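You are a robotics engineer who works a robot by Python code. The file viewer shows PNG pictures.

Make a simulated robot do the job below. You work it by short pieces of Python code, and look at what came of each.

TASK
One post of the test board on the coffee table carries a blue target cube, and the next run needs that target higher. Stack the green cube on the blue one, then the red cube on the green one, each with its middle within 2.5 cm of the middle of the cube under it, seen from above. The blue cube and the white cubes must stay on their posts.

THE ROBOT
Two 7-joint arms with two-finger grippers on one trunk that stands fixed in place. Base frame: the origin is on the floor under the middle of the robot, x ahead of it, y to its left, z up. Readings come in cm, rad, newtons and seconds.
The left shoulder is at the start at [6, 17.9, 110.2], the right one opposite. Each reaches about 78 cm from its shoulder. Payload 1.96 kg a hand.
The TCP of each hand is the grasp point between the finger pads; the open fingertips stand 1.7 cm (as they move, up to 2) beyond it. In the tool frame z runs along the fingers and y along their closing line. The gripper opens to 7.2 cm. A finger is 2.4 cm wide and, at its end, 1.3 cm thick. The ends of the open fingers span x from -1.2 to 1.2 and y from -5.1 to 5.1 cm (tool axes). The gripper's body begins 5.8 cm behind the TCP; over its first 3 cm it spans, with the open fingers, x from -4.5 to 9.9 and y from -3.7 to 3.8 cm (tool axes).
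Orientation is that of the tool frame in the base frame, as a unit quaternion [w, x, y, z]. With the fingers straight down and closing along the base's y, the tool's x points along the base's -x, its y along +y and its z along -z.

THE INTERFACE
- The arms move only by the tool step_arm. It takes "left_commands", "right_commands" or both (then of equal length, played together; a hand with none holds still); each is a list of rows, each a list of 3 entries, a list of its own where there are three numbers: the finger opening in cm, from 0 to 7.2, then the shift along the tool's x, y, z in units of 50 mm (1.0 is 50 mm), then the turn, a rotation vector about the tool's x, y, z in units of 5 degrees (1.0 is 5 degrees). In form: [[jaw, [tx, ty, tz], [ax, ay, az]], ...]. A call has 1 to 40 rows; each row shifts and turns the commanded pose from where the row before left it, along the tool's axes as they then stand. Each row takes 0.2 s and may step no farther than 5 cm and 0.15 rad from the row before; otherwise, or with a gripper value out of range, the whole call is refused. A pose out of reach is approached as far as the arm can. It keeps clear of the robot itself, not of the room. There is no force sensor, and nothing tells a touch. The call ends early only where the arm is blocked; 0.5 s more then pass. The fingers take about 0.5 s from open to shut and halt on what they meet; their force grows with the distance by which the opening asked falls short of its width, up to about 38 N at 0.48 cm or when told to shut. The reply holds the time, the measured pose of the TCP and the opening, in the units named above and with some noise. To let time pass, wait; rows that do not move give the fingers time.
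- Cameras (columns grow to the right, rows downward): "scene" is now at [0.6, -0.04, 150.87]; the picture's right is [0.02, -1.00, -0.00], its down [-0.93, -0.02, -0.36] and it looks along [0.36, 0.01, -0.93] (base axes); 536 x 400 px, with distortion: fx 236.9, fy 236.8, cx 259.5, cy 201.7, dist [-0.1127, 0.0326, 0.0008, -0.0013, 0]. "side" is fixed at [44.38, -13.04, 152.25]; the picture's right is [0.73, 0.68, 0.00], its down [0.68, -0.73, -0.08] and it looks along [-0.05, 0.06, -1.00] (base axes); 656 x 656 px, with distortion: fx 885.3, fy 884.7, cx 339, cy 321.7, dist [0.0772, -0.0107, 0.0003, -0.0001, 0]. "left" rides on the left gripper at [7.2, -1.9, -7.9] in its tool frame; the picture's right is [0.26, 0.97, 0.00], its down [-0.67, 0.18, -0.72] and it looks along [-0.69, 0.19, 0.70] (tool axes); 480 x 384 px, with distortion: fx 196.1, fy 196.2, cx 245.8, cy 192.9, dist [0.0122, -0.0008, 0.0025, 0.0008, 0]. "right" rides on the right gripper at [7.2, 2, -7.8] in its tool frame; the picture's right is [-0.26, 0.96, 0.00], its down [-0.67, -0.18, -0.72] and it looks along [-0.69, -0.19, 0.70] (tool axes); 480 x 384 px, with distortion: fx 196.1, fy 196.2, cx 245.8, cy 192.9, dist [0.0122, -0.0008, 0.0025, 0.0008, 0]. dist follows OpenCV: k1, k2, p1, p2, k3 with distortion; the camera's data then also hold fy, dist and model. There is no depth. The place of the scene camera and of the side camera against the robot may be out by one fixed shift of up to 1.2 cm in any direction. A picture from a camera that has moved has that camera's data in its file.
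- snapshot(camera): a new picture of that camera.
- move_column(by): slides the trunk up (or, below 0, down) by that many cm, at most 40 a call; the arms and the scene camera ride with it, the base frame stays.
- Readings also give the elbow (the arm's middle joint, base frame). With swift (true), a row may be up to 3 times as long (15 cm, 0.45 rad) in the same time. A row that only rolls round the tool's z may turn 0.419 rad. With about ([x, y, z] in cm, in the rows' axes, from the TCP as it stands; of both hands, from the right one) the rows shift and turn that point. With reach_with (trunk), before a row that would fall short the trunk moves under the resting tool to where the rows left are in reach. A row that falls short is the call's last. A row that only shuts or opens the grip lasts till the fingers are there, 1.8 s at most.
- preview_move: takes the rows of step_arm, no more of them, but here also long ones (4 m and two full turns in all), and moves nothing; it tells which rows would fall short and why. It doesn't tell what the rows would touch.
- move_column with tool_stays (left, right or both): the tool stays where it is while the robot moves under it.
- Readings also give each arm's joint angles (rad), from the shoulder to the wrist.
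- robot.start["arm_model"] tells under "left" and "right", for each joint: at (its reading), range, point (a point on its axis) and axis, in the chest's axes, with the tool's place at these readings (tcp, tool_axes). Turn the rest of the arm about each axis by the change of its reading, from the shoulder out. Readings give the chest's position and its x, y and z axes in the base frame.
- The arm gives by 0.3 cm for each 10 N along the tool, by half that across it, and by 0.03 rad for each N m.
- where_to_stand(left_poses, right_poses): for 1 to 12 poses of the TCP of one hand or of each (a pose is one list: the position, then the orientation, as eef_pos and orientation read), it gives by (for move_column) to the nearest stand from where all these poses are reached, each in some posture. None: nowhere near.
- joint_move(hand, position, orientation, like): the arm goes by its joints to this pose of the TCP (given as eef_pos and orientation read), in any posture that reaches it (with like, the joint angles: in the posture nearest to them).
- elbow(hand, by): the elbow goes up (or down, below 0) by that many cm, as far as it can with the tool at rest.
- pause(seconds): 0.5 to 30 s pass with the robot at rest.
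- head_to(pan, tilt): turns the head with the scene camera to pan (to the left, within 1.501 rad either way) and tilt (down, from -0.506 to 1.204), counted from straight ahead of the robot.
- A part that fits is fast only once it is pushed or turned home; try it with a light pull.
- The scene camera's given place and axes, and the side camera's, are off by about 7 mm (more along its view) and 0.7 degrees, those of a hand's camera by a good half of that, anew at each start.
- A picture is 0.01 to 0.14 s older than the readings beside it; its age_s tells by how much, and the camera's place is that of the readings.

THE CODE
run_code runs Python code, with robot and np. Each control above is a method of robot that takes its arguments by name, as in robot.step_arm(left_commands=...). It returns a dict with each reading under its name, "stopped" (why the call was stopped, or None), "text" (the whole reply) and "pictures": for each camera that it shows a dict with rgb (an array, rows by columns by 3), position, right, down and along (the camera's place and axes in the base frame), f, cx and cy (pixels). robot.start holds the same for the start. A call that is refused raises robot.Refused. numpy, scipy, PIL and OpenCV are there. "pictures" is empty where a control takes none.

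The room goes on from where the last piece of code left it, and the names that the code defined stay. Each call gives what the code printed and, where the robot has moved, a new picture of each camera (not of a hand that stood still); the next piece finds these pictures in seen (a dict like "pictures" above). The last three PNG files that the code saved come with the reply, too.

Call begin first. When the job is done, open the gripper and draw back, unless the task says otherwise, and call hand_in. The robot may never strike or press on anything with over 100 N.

Request:
begin()

```text
The code runs in /workdir/runs/start0.
t: 0.0
left_eef_pos: [43.31, 1.61, 93.19]
left_orientation: [0.0, -0.001, 1.0, 0.001]
left_grip_width: 7.18
left_joint angles: [-0.51, 0.504, -0.115, 1.866, 0.079, 0.775, 0.351]
left_elbow: [20.26, 10.39, 132.47]
right_eef_pos: [42.76, -38.48, 98.93]
right_orientation: [-0.001, -0.001, 1.0, 0.001]
right_grip_width: 7.2
right_joint angles: [0.476, 0.433, -0.04, 1.758, 0.021, 0.951, -0.525]
right_elbow: [18.68, -24.74, 133.07]
trunk travel left (down, up): [-64.7, 34.3]
chest position: [0.19, -0.11, 110.2]
chest axes: [[1.0, -0.0002, -0.0018], [0.0002, 1.0, 0.001], [0.0018, -0.001, 1.0]]
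head pan, tilt: [0.019, 1.201]
at 0 s; pictures: scene, right, left, side
```

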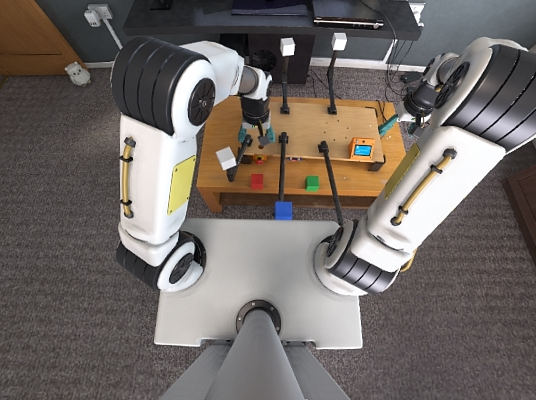

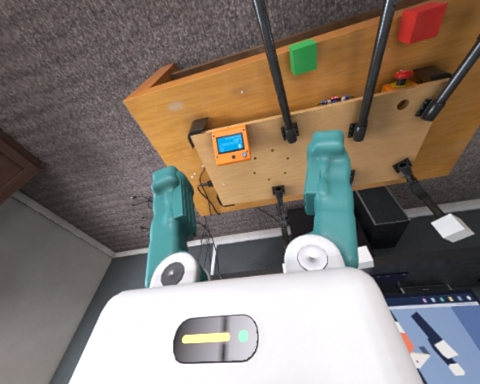

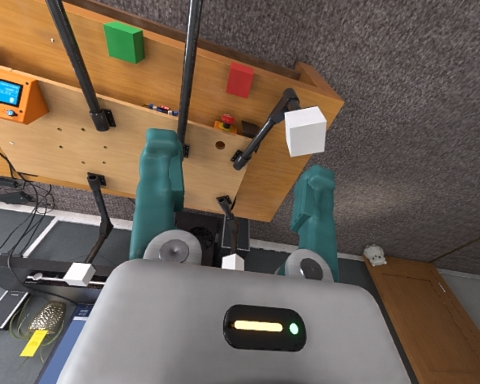

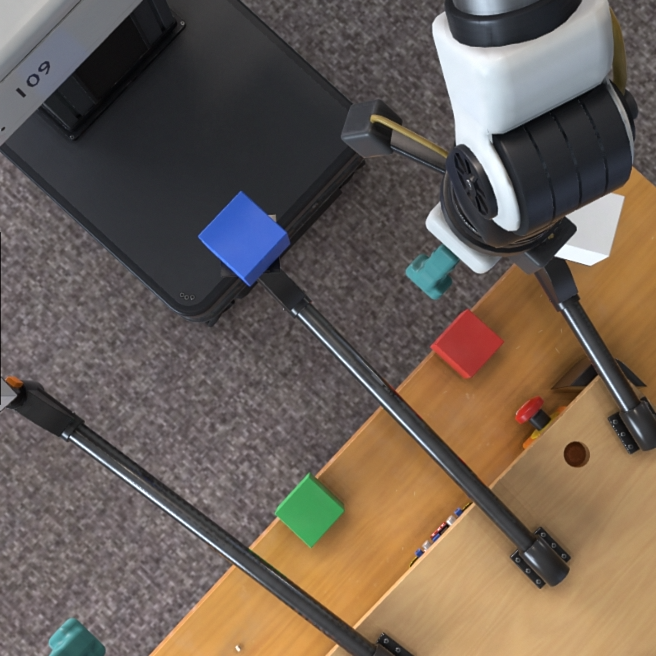

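```python
import cv2, json
from PIL import Image
from scipy.spatial.transform import Rotation as Rot
print(robot.start.keys())
for k,v in robot.start['pictures'].items():
    print(k,{a:(b if a!='rgb' else b.shape) for a,b in v.items()})
print(robot.start['arm_model'])
def sv(p,name,s=2,crop=None):
    im=p['rgb'] if isinstance(p,dict) else p
    if crop: im=im[crop[1]:crop[3],crop[0]:crop[2]]
    im=cv2.resize(im,None,fx=s,fy=s,interpolation=cv2.INTER_CUBIC)
    Image.fromarray(im).save(name)
P0=robot.start['pictures']
sv(P0['scene'],'a.png',4,(170,20,440,260))
sv(P0['left'],'b.png',2.5)
sv(P0['right'],'c.png',2.5)
```

```text
dict_keys(['stopped', 'text', 't', 'left_eef_pos', 'left_orientation', 'left_grip_width', 'left_joint angles', 'left_elbow', 'right_eef_pos', 'right_orientation', 'right_grip_width', 'right_joint angles', 'right_elbow', 'trunk travel left (down, up)', 'chest position', 'chest axes', 'head pan, tilt', 'pictures', 'arm_model'])
scene {'position': array([ 6.0000e-01, -4.0000e-02,  1.5087e+02]), 'right': array([ 0.0185, -0.9998, -0.0011]), 'down': array([-0.9325, -0.0169, -0.3607]), 'along': array([ 0.3606,  0.0077, -0.9327]), 'f': 236.9, 'cx': 259.5, 'cy': 201.7, 'fy': 236.8, 'dist': array([-0.1127,  0.0326,  0.0008, -0.0013,  0.    ]), 'model': 'radial', 'age_s': 0.042, 'rgb': (400, 536, 3)}
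right {'position': array([ 35.53, -36.3 , 106.64]), 'right': array([0.264 , 0.9645, 0.0014]), 'down': array([ 0.674 , -0.1856,  0.715 ]), 'along': array([ 0.6899, -0.1878, -0.6991]), 'f': 196.1, 'cx': 245.8, 'cy': 192.9, 'fy': 196.2, 'dist': array([ 0.0122, -0.0008,  0.0025,  0.0008,  0.    ]), 'model': 'radial', 'age_s': 0.047, 'rgb': (384, 480, 3)}
left {'position': array([ 36.03,  -0.41, 101.11]), 'right': array([-0.2604,  0.9655,  0.0017]), 'down': array([0.6756, 0.1809, 0.7147]), 'along': array([ 0.6897,  0.1873, -0.6995]), 'f': 196.1, 'cx': 245.8, 'cy': 192.9, 'fy': 196.2, 'dist': array([ 0.0122, -0.0008,  0.0025,  0.0008,  0.    ]), 'model': 'radial', 'age_s': 0.036, 'rgb': (384, 480, 3)}
side {'position': array([ 44.38, -13.04, 152.25]), 'right': array([0.7345, 0.6787, 0.    ]), 'down': array([ 0.6766, -0.7322, -0.078 ]), 'along': array([-0.0529,  0.0573, -0.997 ]), 'f': 885.3, 'cx': 339.0, 'cy': 321.7, 'fy': 884.7, 'dist': array([ 0.0772, -0.0107,  0.0003, -0.0001,  0.    ]), 'model': 'radial', 'age_s': 0.061, 'rgb': (656, 656, 3)}
{'left': {'at': [-0.50876, 0.50475, -0.11519, 1.86541, 0.07924, 0.77493, 0.35099], 'range': [[-2.25147, 2.25147], [-0.31416, 2.70526], [-2.56563, 2.56563], [0.03491, 2.56563], [-2.86234, 2.86234], [-2.00713, 0.95993], [-3.00197, 3.00197]], 'point': [[5.82, 17.96, -9.97], [5.8, 17.97, 0.03], [9.21, 16.07, 7.13], [19.98, 10.51, 22.03], [28.79, 6.99, 17.31], [42.82, 1.85, 2.14], [42.83, 1.85, -4.86]], 'axis': [[-0.0018, 0.001, 1.0], [0.4871, 0.8733, 0.0], [-0.4208, 0.2347, -0.8763], [0.3959, 0.9166, 0.0554], [-0.6588, 0.2415, 0.7125], [0.344, 0.939, -0.0001], [-0.0026, 0.0011, 1.0]], 'slides': [False, False, False, False, False, False, False], 'tcp': [42.86, 1.83, -16.66], 'tool_axes': [[-1.0, 0.0001, -0.0026], [0.0001, 1.0, -0.0011], [0.0026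, -0.0011, -1.0]]}, 'right': {'at': [0.47717, 0.43284, -0.03944, 1.75702, 0.02094, 0.95155, -0.52482], 'range': [[-2.25147, 2.25147], [-0.31416, 2.70526], [-2.56563, 2.56563], [0.03491, 2.56563], [-2.86234, 2.86234], [-2.00713, 0.95993], [-3.00197, 3.00197]], 'point': [[5.82, -17.75, -9.93], [5.8, -17.74, 0.07], [8.8, -19.29, 7.43], [18.54, -24.48, 23.15], [27.38, -29.51, 20.18], [42.41, -38.21, 7.87], [42.43, -38.22, 0.87]], 'axis': [[0.0018, -0.001, -1.0], [0.4592, 0.8883, -0.0001], [0.371, -0.1917, 0.9086], [0.4907, 0.8712, -0.0166], [0.7061, -0.4087, -0.5783], [0.5013, 0.8653, 0.0005], [0.0026, -0.0009, -1.0]], 'slides': [False, False, False, False, False, False, False], 'tcp': [42.46, -38.23, -10.93], 'tool_axes': [[-1.0, 0.0004, -0.0026], [0.0004, 1.0, -0.0009], [0.0026, -0.0009, -1.0]]}}
at 0 s; pictures: a.png, b.png, c.png
```

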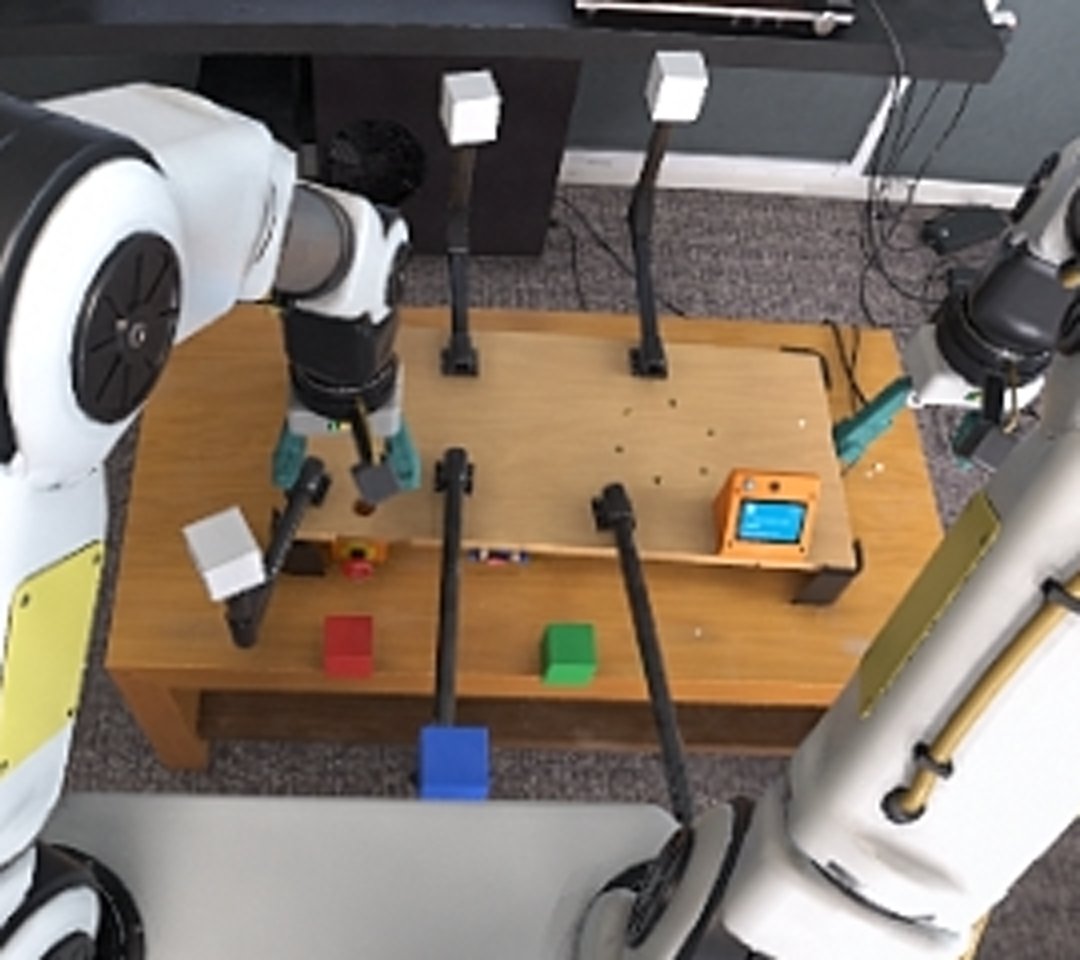

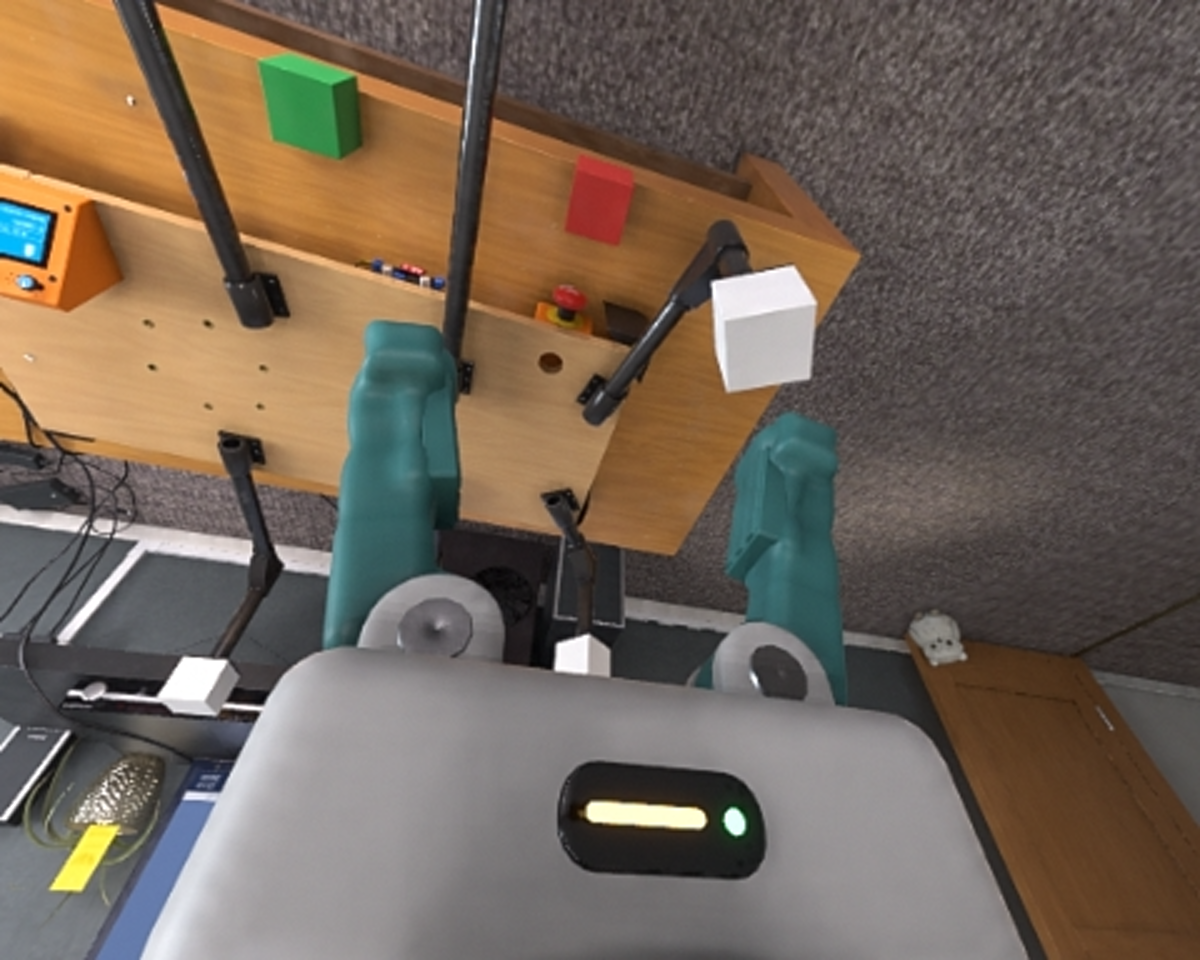

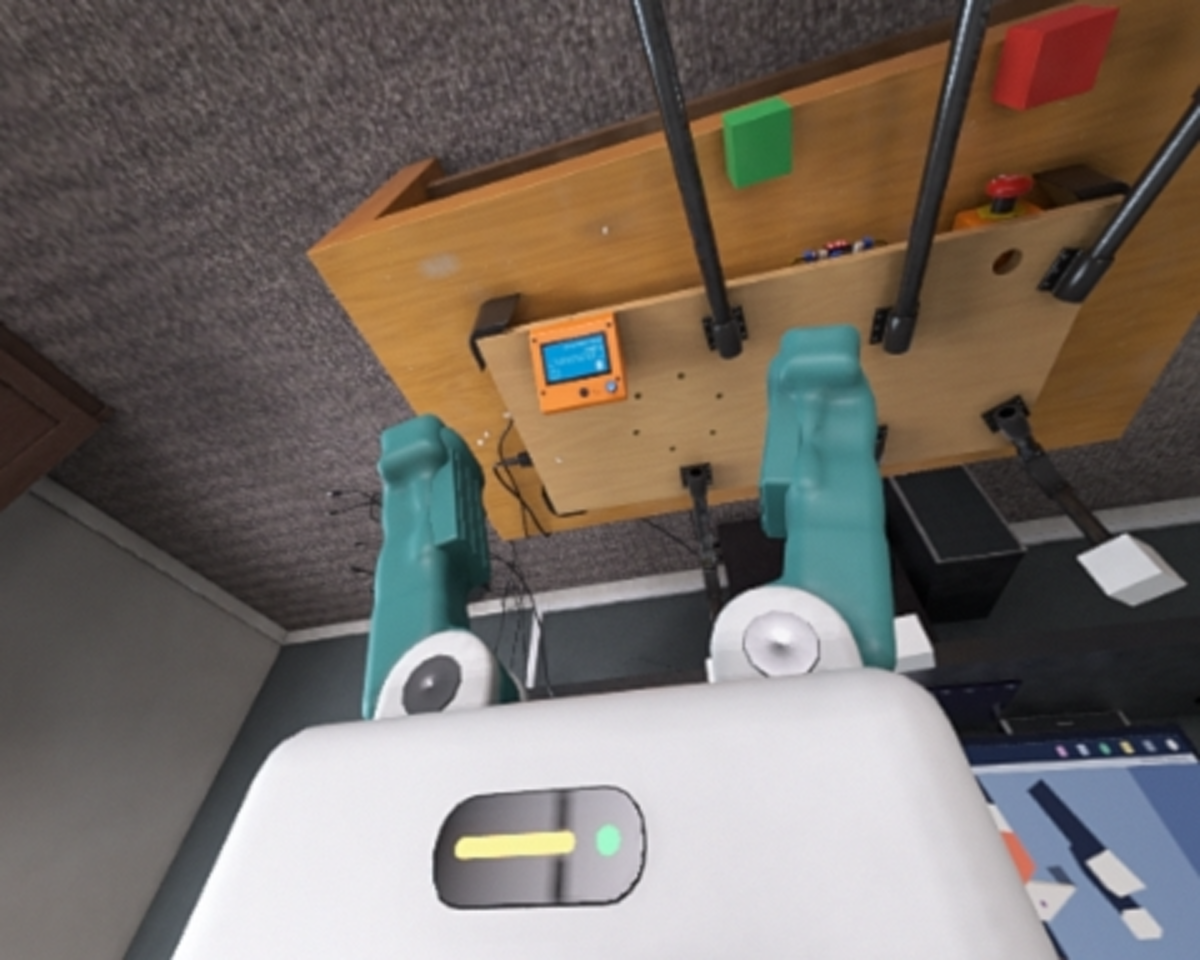

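```python
def Kd(p):
    return np.array([[p['f'],0,p['cx']],[0,p['fy'],p['cy']],[0,0,1.]]), np.array(p['dist'],float)
def Rc(p): return np.array([p['right'],p['down'],p['along']],float)
def ray(p,uv):
    K,d=Kd(p)
    n=cv2.undistortPointsIter(np.array([[uv]],float),K,d,None,None,(3,100,1e-9))[0,0]
    v=Rc(p).T@np.array([n[0],n[1],1]); return np.array(p['position'],float), v/np.linalg.norm(v)
def proj(p,X):
    K,d=Kd(p); X=np.atleast_2d(np.array(X,float))
    Xc=(X-np.array(p['position']))@Rc(p).T
    return cv2.projectPoints(Xc,np.zeros(3),np.zeros(3),K,d)[0][:,0]
def tri(obs):
    A=np.zeros((3,3));b=np.zeros(3);rs=[]
    for p,uv in obs:
        o,v=ray(p,uv);M=np.eye(3)-np.outer(v,v);A+=M;b+=M@o;rs.append((o,M))
    X=np.linalg.solve(A,b)
    return X.round(2),[round(float(np.linalg.norm(M@(X-o))),2) for o,M in rs]
def onz(p,uv,z):
    o,v=ray(p,uv);return (o+v*(z-o[2])/v[2]).round(2)
def grid(p,name,crop,s,step=10):
    im=p['rgb'][crop[1]:crop[3],crop[0]:crop[2]]
    im=cv2.resize(im,None,fx=s,fy=s,interpolation=cv2.INTER_CUBIC).copy()
    for x in range((crop[0]//step+1)*step,crop[2],step):
        X=int((x-crop[0]+.5)*s); cv2.line(im,(X,0),(X,8),(255,255,0),1); cv2.putText(im,str(x),(X-12,20),0,.35,(255,255,0),1)
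    for y in range((crop[1]//step+1)*step,crop[3],step):
        Y=int((y-crop[1]+.5)*s); cv2.line(im,(0,Y),(8,Y),(255,255,0),1); cv2.putText(im,str(y),(10,Y+4),0,.35,(255,255,0),1)
    Image.fromarray(im).save(name)
grid(P0['side'],'a.png',(180,170,340,330),6)
grid(P0['side'],'b.png',(250,290,530,570),4,20)
grid(P0['scene'],'c.png',(235,160,335,240),10)
```

```text
at 0 s; pictures: a.png, b.png, c.png
```

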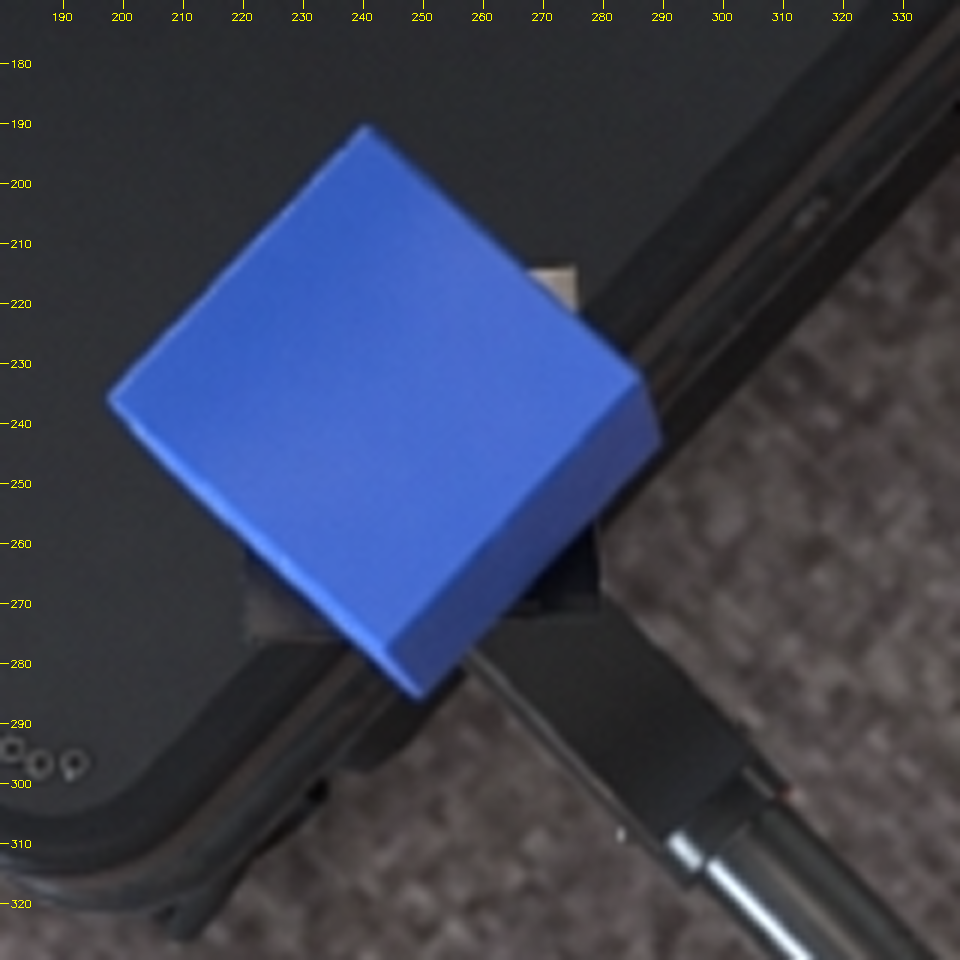

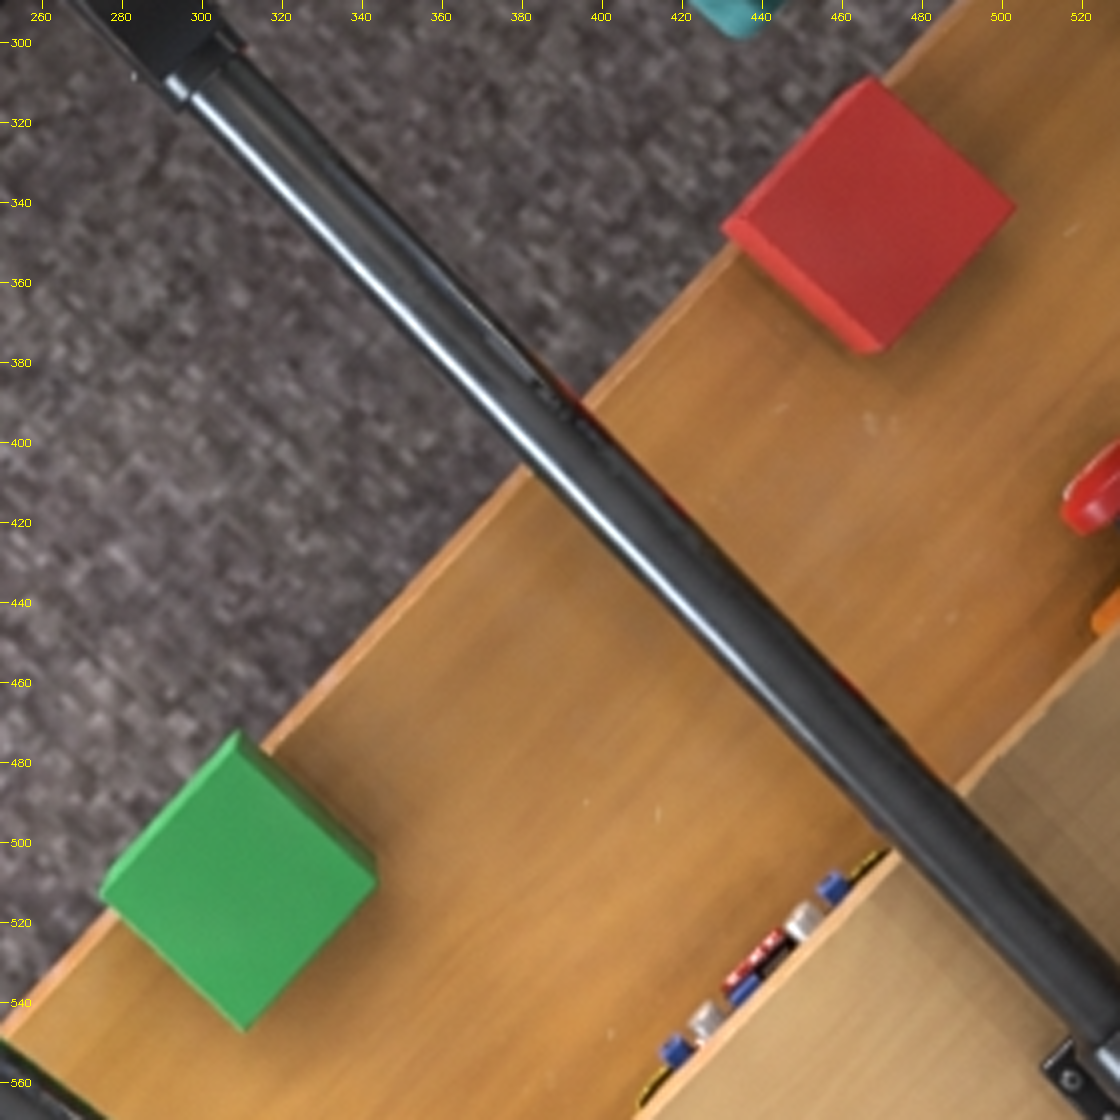

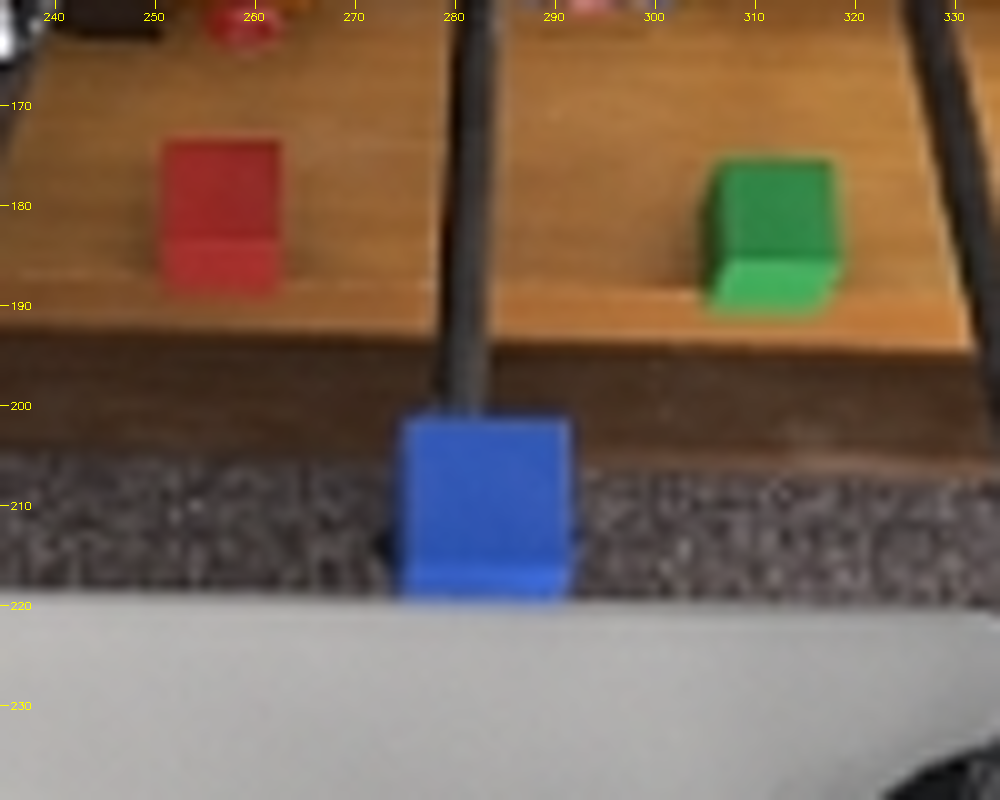

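```python
S,C,L,R=P0['side'],P0['scene'],P0['left'],P0['right']
for n,ps in dict(blue=[((240.5,190.3),(275,216)),((286.3,232.3),(275,201.3)),((243.5,277.5),(291.5,201.5)),((197.5,235.7),(291.8,216))],
 green=[((309.5,476),(307,185.3)),((344,510),(306.3,175.5)),((310.5,547),(318,175.5)),((275,513),(319,185.5))],
 red=[((468,308.5),(251,183.5)),((503.5,341),(251,173.7)),((471,376),(262.5,173.7)),((435,343),(262.5,183.5))]).items():
    for a,b in ps: print(n,tri([(S,a),(C,b)]))
grid(L,'a.png',(90,0,350,180),4)
grid(R,'b.png',(240,0,480,180),4)
grid(P0['scene'],'c.png',(200,110,360,240),6)
```

```text
blue (array([25.53, -5.29, 72.59]), [0.45, 0.45])
blue (array([31.14, -5.3 , 72.22]), [0.4, 0.4])
blue (array([ 31.14, -11.08,  72.41]), [0.31, 0.31])
blue (array([ 25.58, -11.05,  72.81]), [0.39, 0.39])
green (array([ 48.62, -22.07,  49.13]), [0.43, 0.43])
green (array([ 54.21, -22.22,  48.44]), [0.48, 0.48])
green (array([ 54.15, -27.86,  48.85]), [0.44, 0.44])
green (array([ 48.54, -27.78,  49.37]), [0.42, 0.42])
red (array([49.03,  4.64, 49.07]), [0.39, 0.39])
red (array([54.7 ,  4.8 , 48.23]), [0.44, 0.44])
red (array([54.64, -0.84, 48.54]), [0.47, 0.47])
red (array([48.93, -0.92, 49.44]), [0.48, 0.48])
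at 0 s; pictures: a.png, b.png, c.png
```

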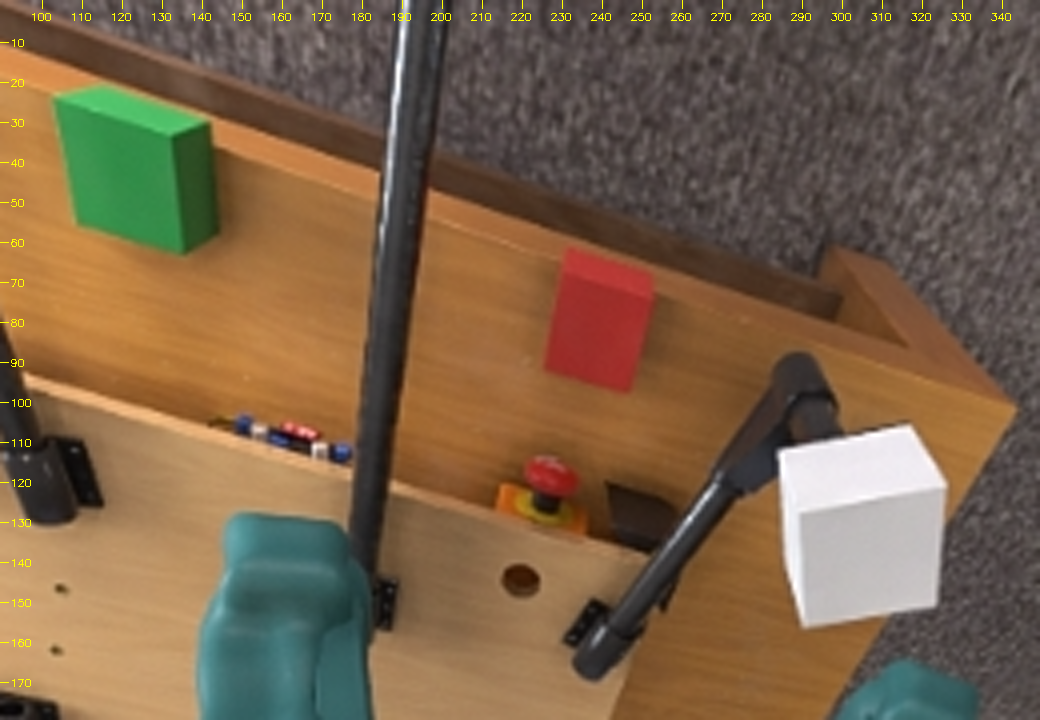

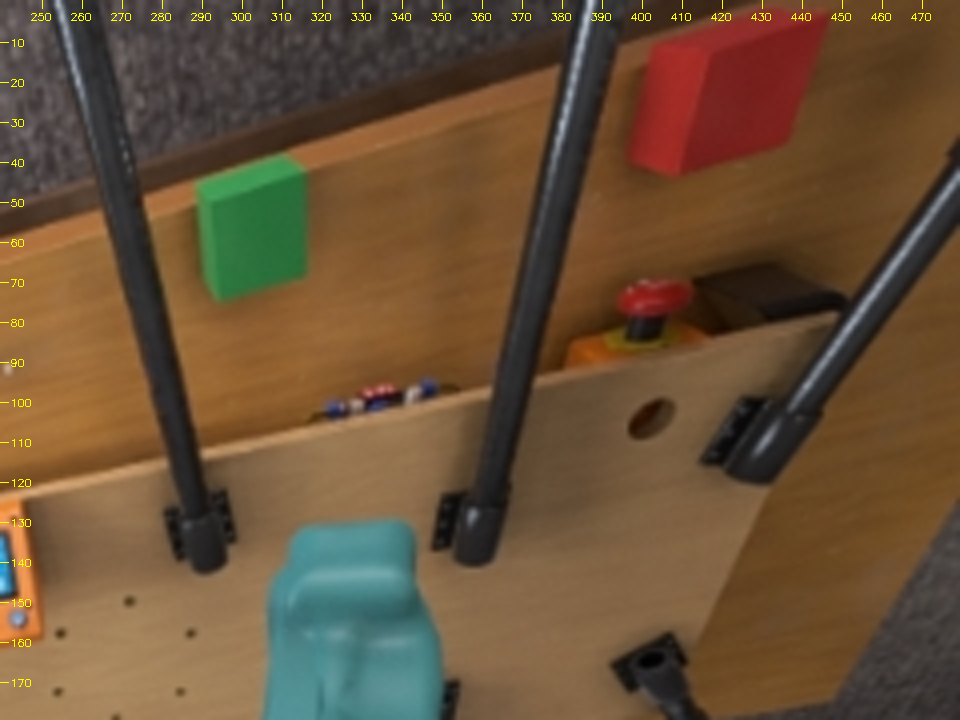

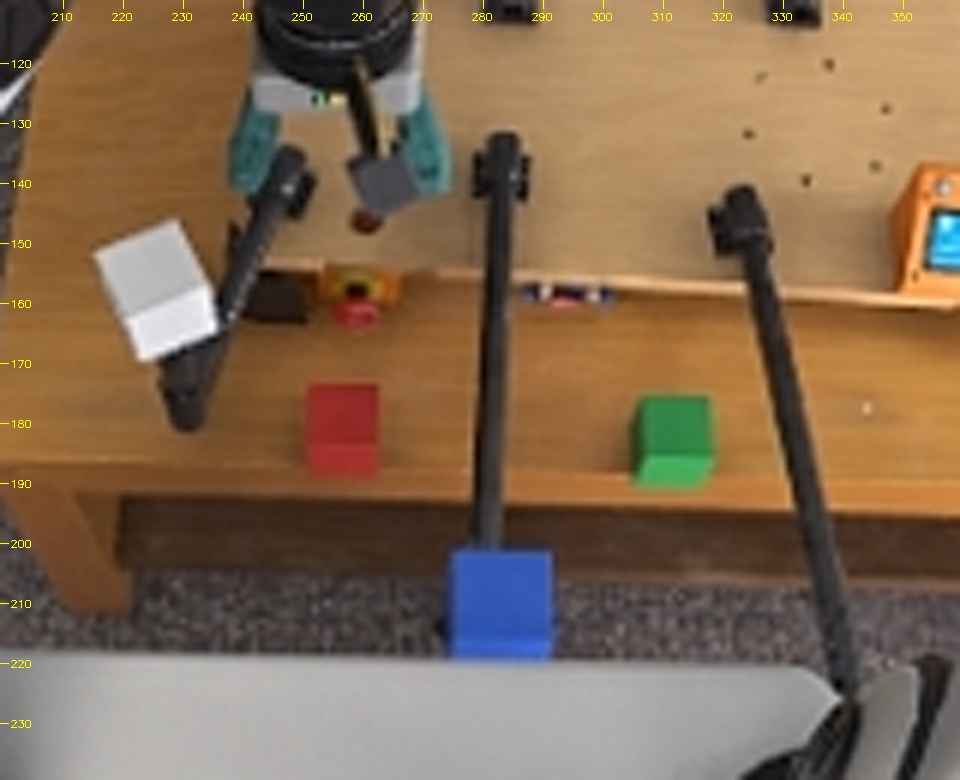

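```python
print('green')
for a,b,c,d in [((309.5,476),(307,185.3),(133,33.5),(316.5,43)),((344,510),(306.3,175.5),(135.5,62.5),(316.5,68.5)),((310.5,547),(318,175.5),(109,55.5),(294.5,74.5)),((275,513),(319,185.5),(103,24),(292.5,50))]:
    print(tri([(L,c),(R,d)]),tri([(S,a),(C,b),(L,c),(R,d)]))
print('red')
for a,b,c,d in [((468,308.5),(251,183.5),(253,74),(446,3)),((503.5,341),(251,173.7),(247.5,97.3),(437,35.5)),((471,376),(262.5,173.7),(226,92),(409.5,43.3))]:
    print(tri([(L,c),(R,d)]),tri([(S,a),(C,b),(L,c),(R,d)]))
print('hole',tri([(S,(576,454)),(C,(260.5,146.3)),(L,(220,144.5)),(R,(402.5,104))]))
print('table corner',tri([(C,(196.5,186.5)),(L,(343.5,101))]))
print('estop',tri([(S,(529,409)),(C,(259,162)),(L,(227,118)),(R,(403,73))]))
print('white',tri([(C,(224.5,154)),(L,(305.5,139))]))
def plane(p,a,b):
    o,v=ray(p,a);_,w=ray(p,b);n=np.cross(v,w);n/=np.linalg.norm(n);return n,n@o
def line(obs):
    N=np.array([plane(*o)[0] for o in obs]);D=np.array([plane(*o)[1] for o in obs])
    u=np.linalg.svd(N)[2][-1]
    x0=np.linalg.lstsq(np.vstack([N,u]),np.append(D,0),rcond=None)[0]
    return x0,u
def atx(l,x): return (l[0]+l[1]*(x-l[0][0])/l[1][0]).round(1)
lb=line([(S,(304,311),(529,545)),(L,(195,0),(181,135)),(R,(387,0),(361,122)),(C,(281,200),(283,145))])
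lr=line([(S,(75,432),(362,645)),(L,(52,0),(98,111)),(R,(260,0),(288,125)),(C,(339.5,220),(325,150))])
ll=line([(S,(569,303),(631,405)),(L,(270,120),(246,156)),(R,(480,44),(440,101)),(C,(236,163),(245,143))])
for l in (lb,lr,ll): print([list(atx(l,x)) for x in (30,35,40,45,50,55,60,65,70)])
```

```text
green
(array([ 48.41, -22.  ,  47.17]), [0.08, 0.08]) (array([ 48.56, -22.1 ,  47.94]), [0.5, 0.69, 0.53, 0.25])
(array([ 53.86, -22.11,  47.35]), [0.1, 0.1]) (array([ 54.07, -22.2 ,  47.73]), [0.55, 0.64, 0.46, 0.22])
(array([ 53.89, -27.74,  47.25]), [0.03, 0.03]) (array([ 54.09, -27.87,  47.8 ]), [0.57, 0.67, 0.45, 0.38])
(array([ 48.32, -27.74,  47.21]), [0.0, 0.0]) (array([ 48.49, -27.83,  48.04]), [0.54, 0.72, 0.55, 0.34])
red
(array([48.94,  4.98, 47.02]), [0.03, 0.03]) (array([49.04,  4.74, 47.83]), [0.28, 0.72, 0.31, 0.39])
(array([54.49,  5.09, 47.42]), [0.11, 0.11]) (array([54.59,  4.9 , 47.82]), [0.46, 0.54, 0.36, 0.11])
(array([54.53, -0.58, 47.45]), [0.02, 0.02]) (array([54.6 , -0.75, 47.9 ]), [0.47, 0.59, 0.26, 0.23])
hole (array([69.02,  0.48, 49.81]), [0.41, 0.72, 0.31, 0.33])
table corner (array([50.11, 32.86, 42.31]), [0.2, 0.2])
estop (array([62.42,  1.11, 45.48]), [0.3, 0.72, 0.27, 0.42])
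white (array([50.99, 14.57, 70.76]), [0.56, 0.56])
[[np.float64(30.0), np.float64(-8.5), np.float64(50.8)], [np.float64(35.0), np.float64(-8.8), np.float64(50.9)], [np.float64(40.0), np.float64(-9.1), np.float64(50.9)], [np.float64(45.0), np.float64(-9.4), np.float64(51.0)], [np.float64(50.0), np.float64(-9.6), np.float64(51.0)], [np.float64(55.0), np.float64(-9.9), np.float64(51.1)], [np.float64(60.0), np.float64(-10.2), np.float64(51.1)], [np.float64(65.0), np.float64(-10.5), np.float64(51.2)], [np.float64(70.0), np.float64(-10.7), np.float64(51.2)]]
[[np.float64(30.0), np.float64(-34.9), np.float64(52.7)], [np.float64(35.0), np.float64(-34.4), np.float64(52.4)], [np.float64(40.0), np.float64(-34.0), np.float64(52.2)], [np.float64(45.0), np.float64(-33.5), np.float64(51.9)], [np.float64(50.0), np.float64(-33.0), np.float64(51.7)], [np.float64(55.0), np.float64(-32.6), np.float64(51.4)], [np.float64(60.0), np.float64(-32.1), np.float64(51.2)], [np.float64(65.0), np.float64(-31.6), np.float64(50.9)], [np.float64(70.0), np.float64(-31.2), np.float64(50.6)]]
[[np.float64(30.0), np.float64(20.8), np.float64(50.2)], [np.float64(35.0), np.float64(19.2), np.float64(50.4)], [np.float64(40.0), np.float64(17.7), np.float64(50.6)], [np.float64(45.0), np.float64(16.1), np.float64(50.8)], [np.float64(50.0), np.float64(14.6), np.float64(51.0)], [np.float64(55.0), np.float64(13.0), np.float64(51.2)], [np.float64(60.0), np.float64(11.5), np.float64(51.4)], [np.float64(65.0), np.float64(9.9), np.float64(51.5)], [np.float64(70.0), np.float64(8.4), np.float64(51.7)]]
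at 0 s; pictures: none, as the robot has not moved
```

```python
np.set_printoptions(suppress=True,precision=2,linewidth=160)
st=dict(robot.start)
def q2R(q): return Rot.from_quat([q[1],q[2],q[3],q[0]])
def R2q(r):
    q=r.as_quat();return [float(q[3]),float(q[0]),float(q[1]),float(q[2])]
DOWN=q2R([0,0,1,0])
def ori(yaw=0,pitch=0):
    # yaw about base z; pitch>0 tips the fingers toward the heading
    return Rot.from_euler('z',yaw,degrees=True)*Rot.from_euler('y',-pitch,degrees=True)*DOWN
def pose(h): return np.array(st[h+'_eef_pos'],float),q2R(st[h+'_orientation'])
jaw={'left':7.2,'right':7.2}
def mkrows(h,wps,step=2.5,rstep=0.1,j=None,ease=True):
    p,r=pose(h);rows=[];j=jaw[h] if j is None else j
    for (p1,r1) in wps:
        p1=p if p1 is None else np.array(p1,float); r1=r if r1 is None else r1
        rv=(r.inv()*r1).as_rotvec()
        n=max(1,int(np.ceil(max(np.linalg.norm(p1-p)/step,np.linalg.norm(rv)/rstep))))
        w=np.ones(n)
        if ease and n>=3: w=np.array([.5]+[1]*(n-1)+[.5])
        s=np.cumsum(w)/w.sum()
        pp,rr=p,r
        for a in s:
            pn=p+(p1-p)*a;rn=r*Rot.from_rotvec(rv*a)
            rows.append([float(j),[float(x) for x in rr.inv().apply(pn-pp)/5],[float(x) for x in (rr.inv()*rn).as_rotvec()/np.radians(5)]])
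            pp,rr=pn,rn
        p,r=p1,r1
    return rows
def upd(r):
    for k,v in r.items():
        if k!='pictures': st[k]=v
    return r
def show(h):
    p,r=pose(h);print(h,p,'ypr',(r*DOWN.inv()).as_euler('ZYX',degrees=True),'grip',st[h+'_grip_width'],'q',np.array(st[h+'_joint angles']),'elb',st[h+'_elbow'],'chest',st['chest position'],'stop',st['stopped'])
def prev(h,wps,**k):
    r=robot.preview_move(**{h+'_commands':mkrows(h,wps,**k)});print(r['text']);return r
def go(h,wps,**k):
    rows=mkrows(h,wps,**k);assert len(rows)<=40,len(rows)
    r=upd(robot.step_arm(**{h+'_commands':rows}));show(h);return r
def snap(c):
    r=robot.snapshot(camera=c);upd(r);return r['pictures'][c]
prev('right',[([42.8,-34,97],ori(90))])
```

```text
every row is in reach
at 0 s; pictures: scene, side
```

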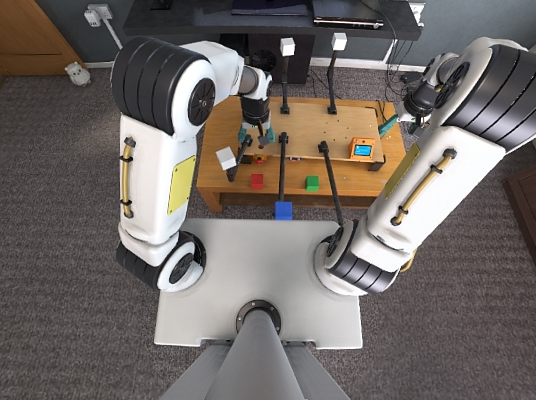

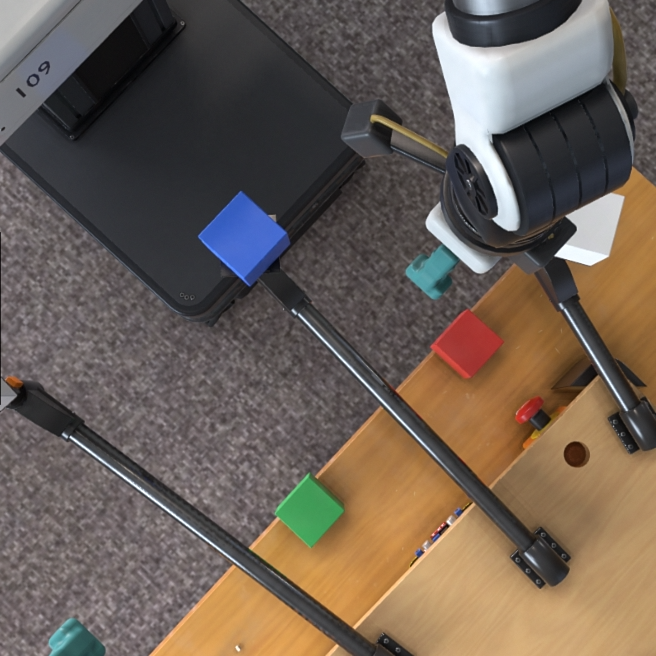

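```python
r=go('right',[([40,-38,96],ori(90))])
R1=snap('right'); sv(R1,'a.png',2.5)
```

```text
right [ 39.95 -37.87  96.22] ypr [89.84  0.    0.16] grip 7.2 q [ 0.74  0.41  0.24  1.91 -0.13  0.83 -2.  ] elb [16.7, -26.58, 133.45] chest [0.17, -0.11, 110.2] stop None
at 5 s; pictures: scene, right, side, a.png
```

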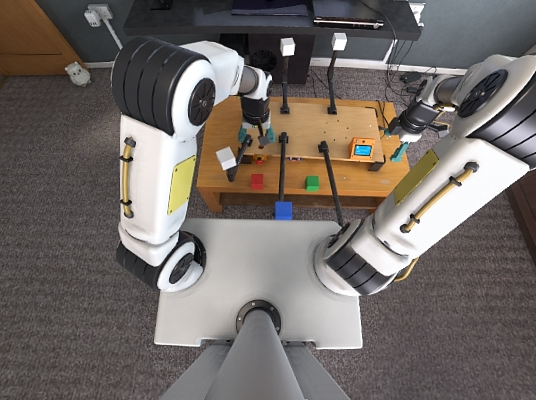

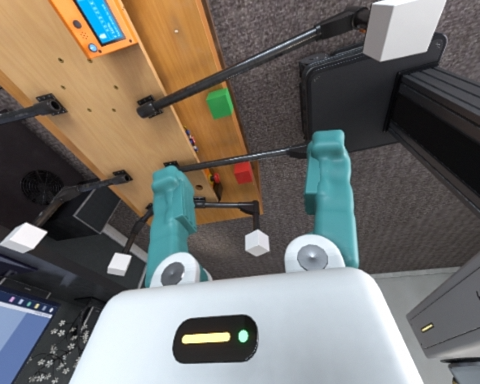

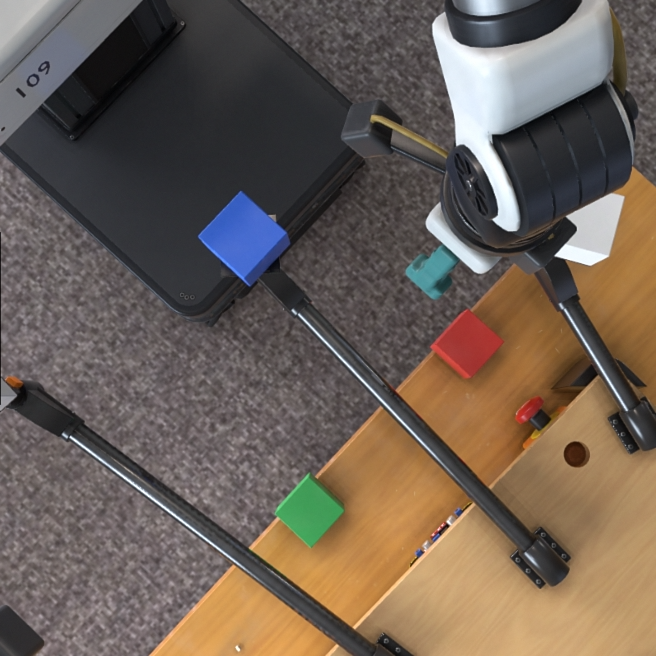

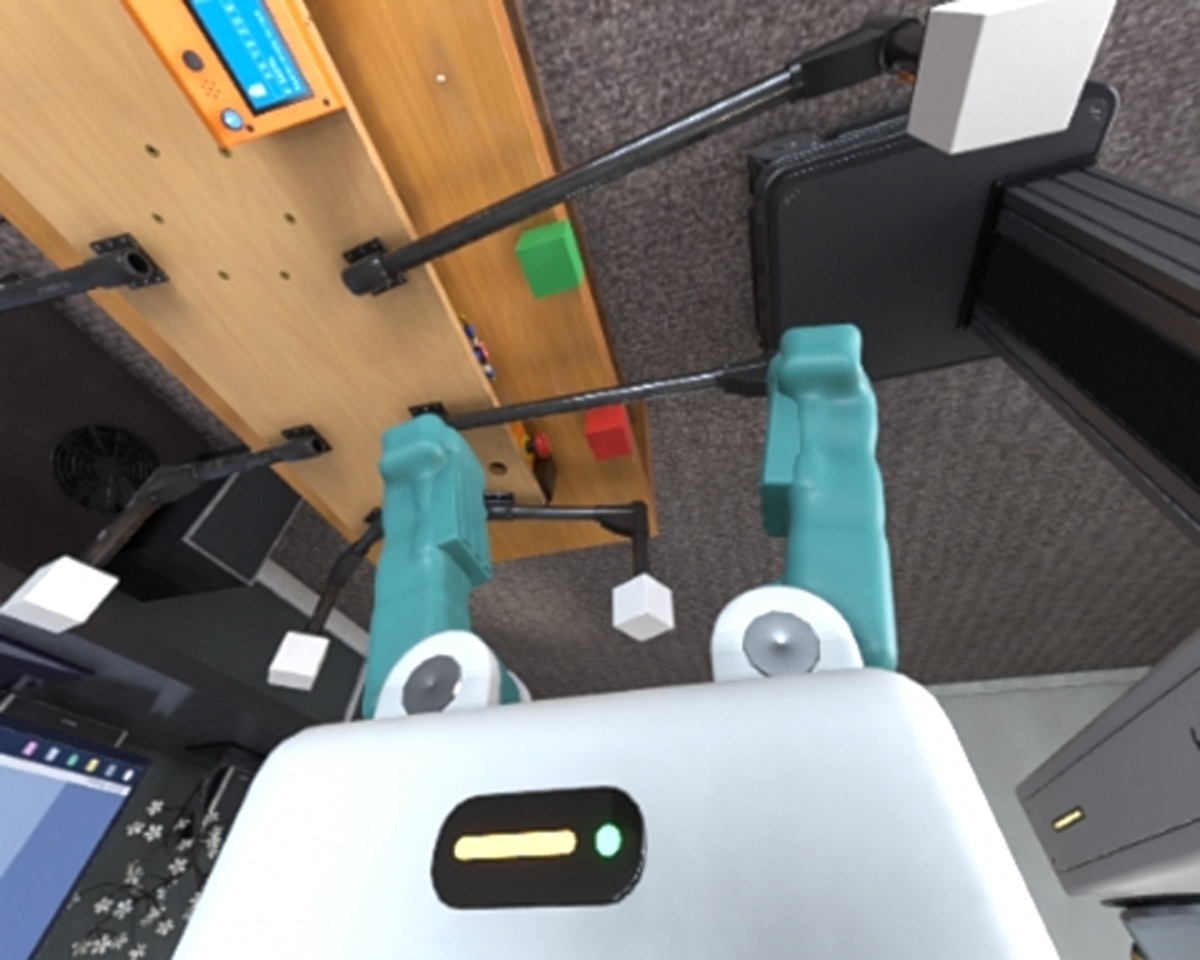

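```python
print([onz(R1,uv,71.5) for uv in [(380,61),(427,51),(395,6)]])
r=go('right',[([33,-32,93],ori(90))])
R2=snap('right'); sv(R2,'a.png',2.5)
```

```text
[array([ 21.56, -33.2 ,  71.5 ]), array([ 15.72, -32.75,  71.5 ]), array([ 21.04, -38.82,  71.5 ])]
right [ 33.08 -32.01  92.95] ypr [89.84  0.08  0.08] grip 7.2 q [ 0.73  0.25  0.26  2.3  -0.11  0.6  -1.96] elb [13.67, -23.87, 135.43] chest [0.14, -0.09, 110.2] stop None
at 6 s; pictures: scene, right, side, a.png
```

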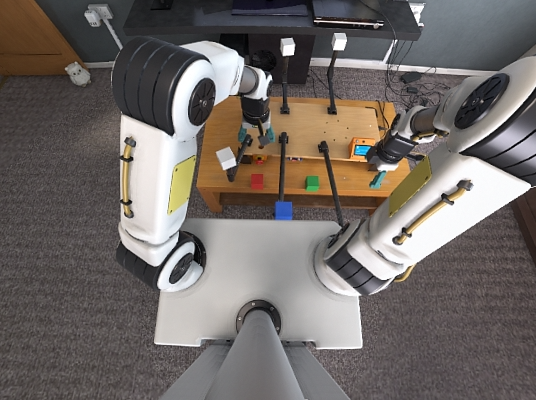

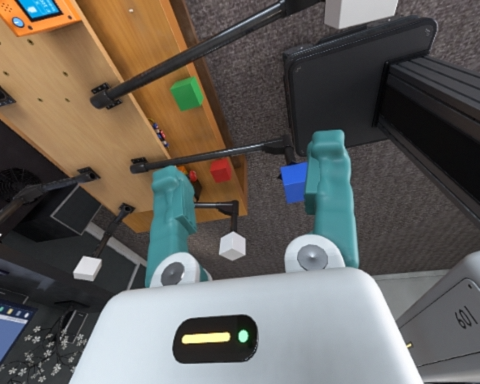

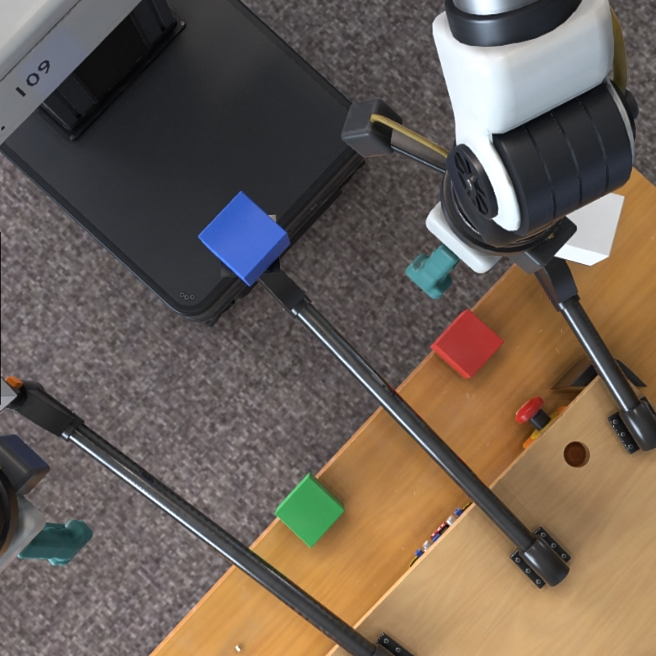

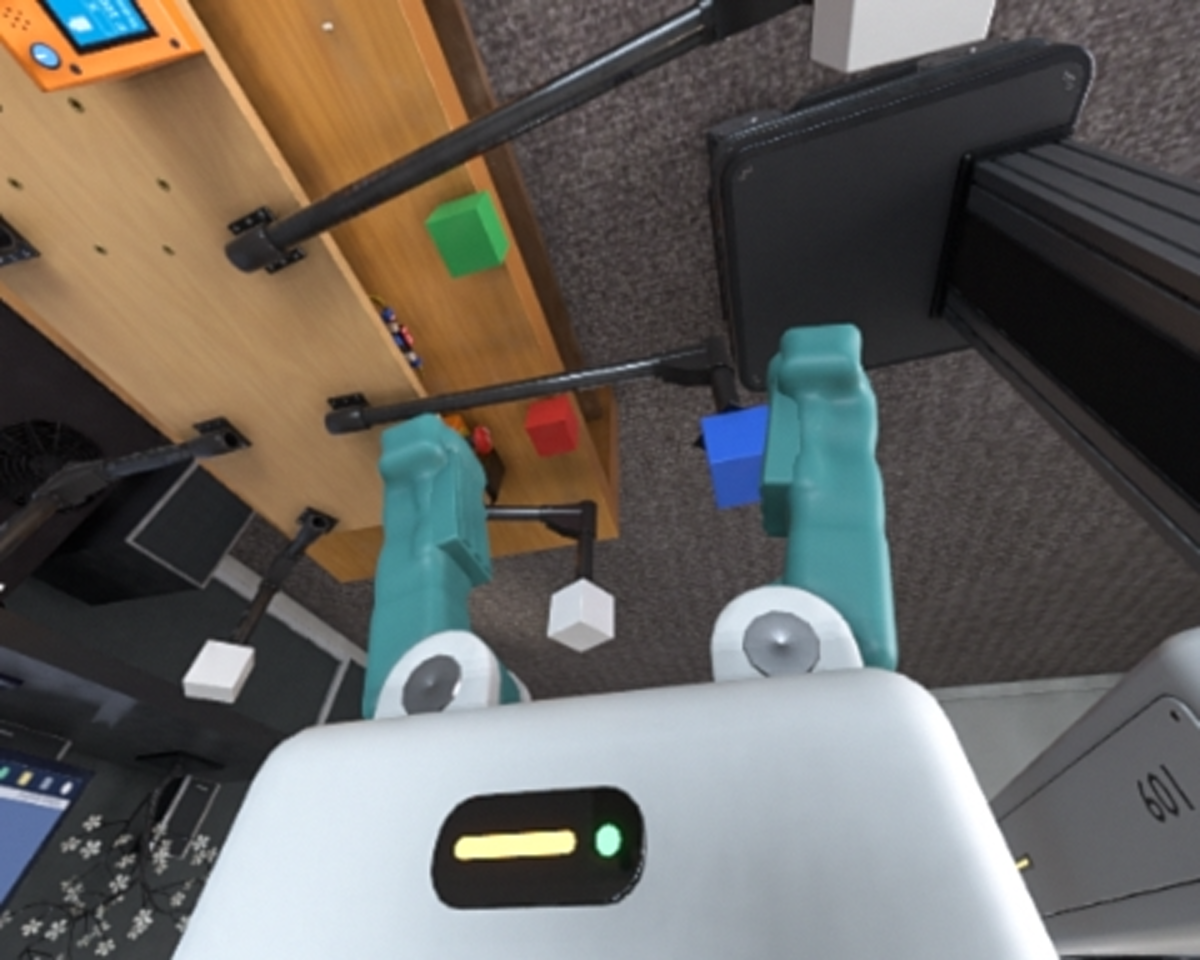

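```python
print(tri([(R1,(380,61)),(R2,(338,28.5))]))
r=go('right',[([29,-20,85],ori(90))])
R3=snap('right'); 
r=go('right',[([29,-11,85],ori(90))])
R4=snap('right'); 
grid(R3,'a.png',(170,60,350,240),5);grid(R4,'b.png',(170,20,350,200),5)
```

```text
(array([ 22.27, -33.83,  73.05]), [0.1, 0.1])
right [ 29.11 -20.01  84.89] ypr [90.32 -0.08 -0.24] grip 7.2 q [ 0.25  0.39  0.15  2.56 -0.3   0.2  -1.39] elb [19.41, -20.96, 133.92] chest [0.12, -0.11, 110.07] stop None
right [ 28.91 -10.73  84.98] ypr [89.84  0.24 -0.24] grip 7.2 q [-0.18  0.4   0.12  2.52 -0.24  0.22 -1.03] elb [19.44, -14.76, 133.51] chest [0.12, -0.09, 110.07] stop None
at 10 s; pictures: scene, right, side, a.png, b.png
```

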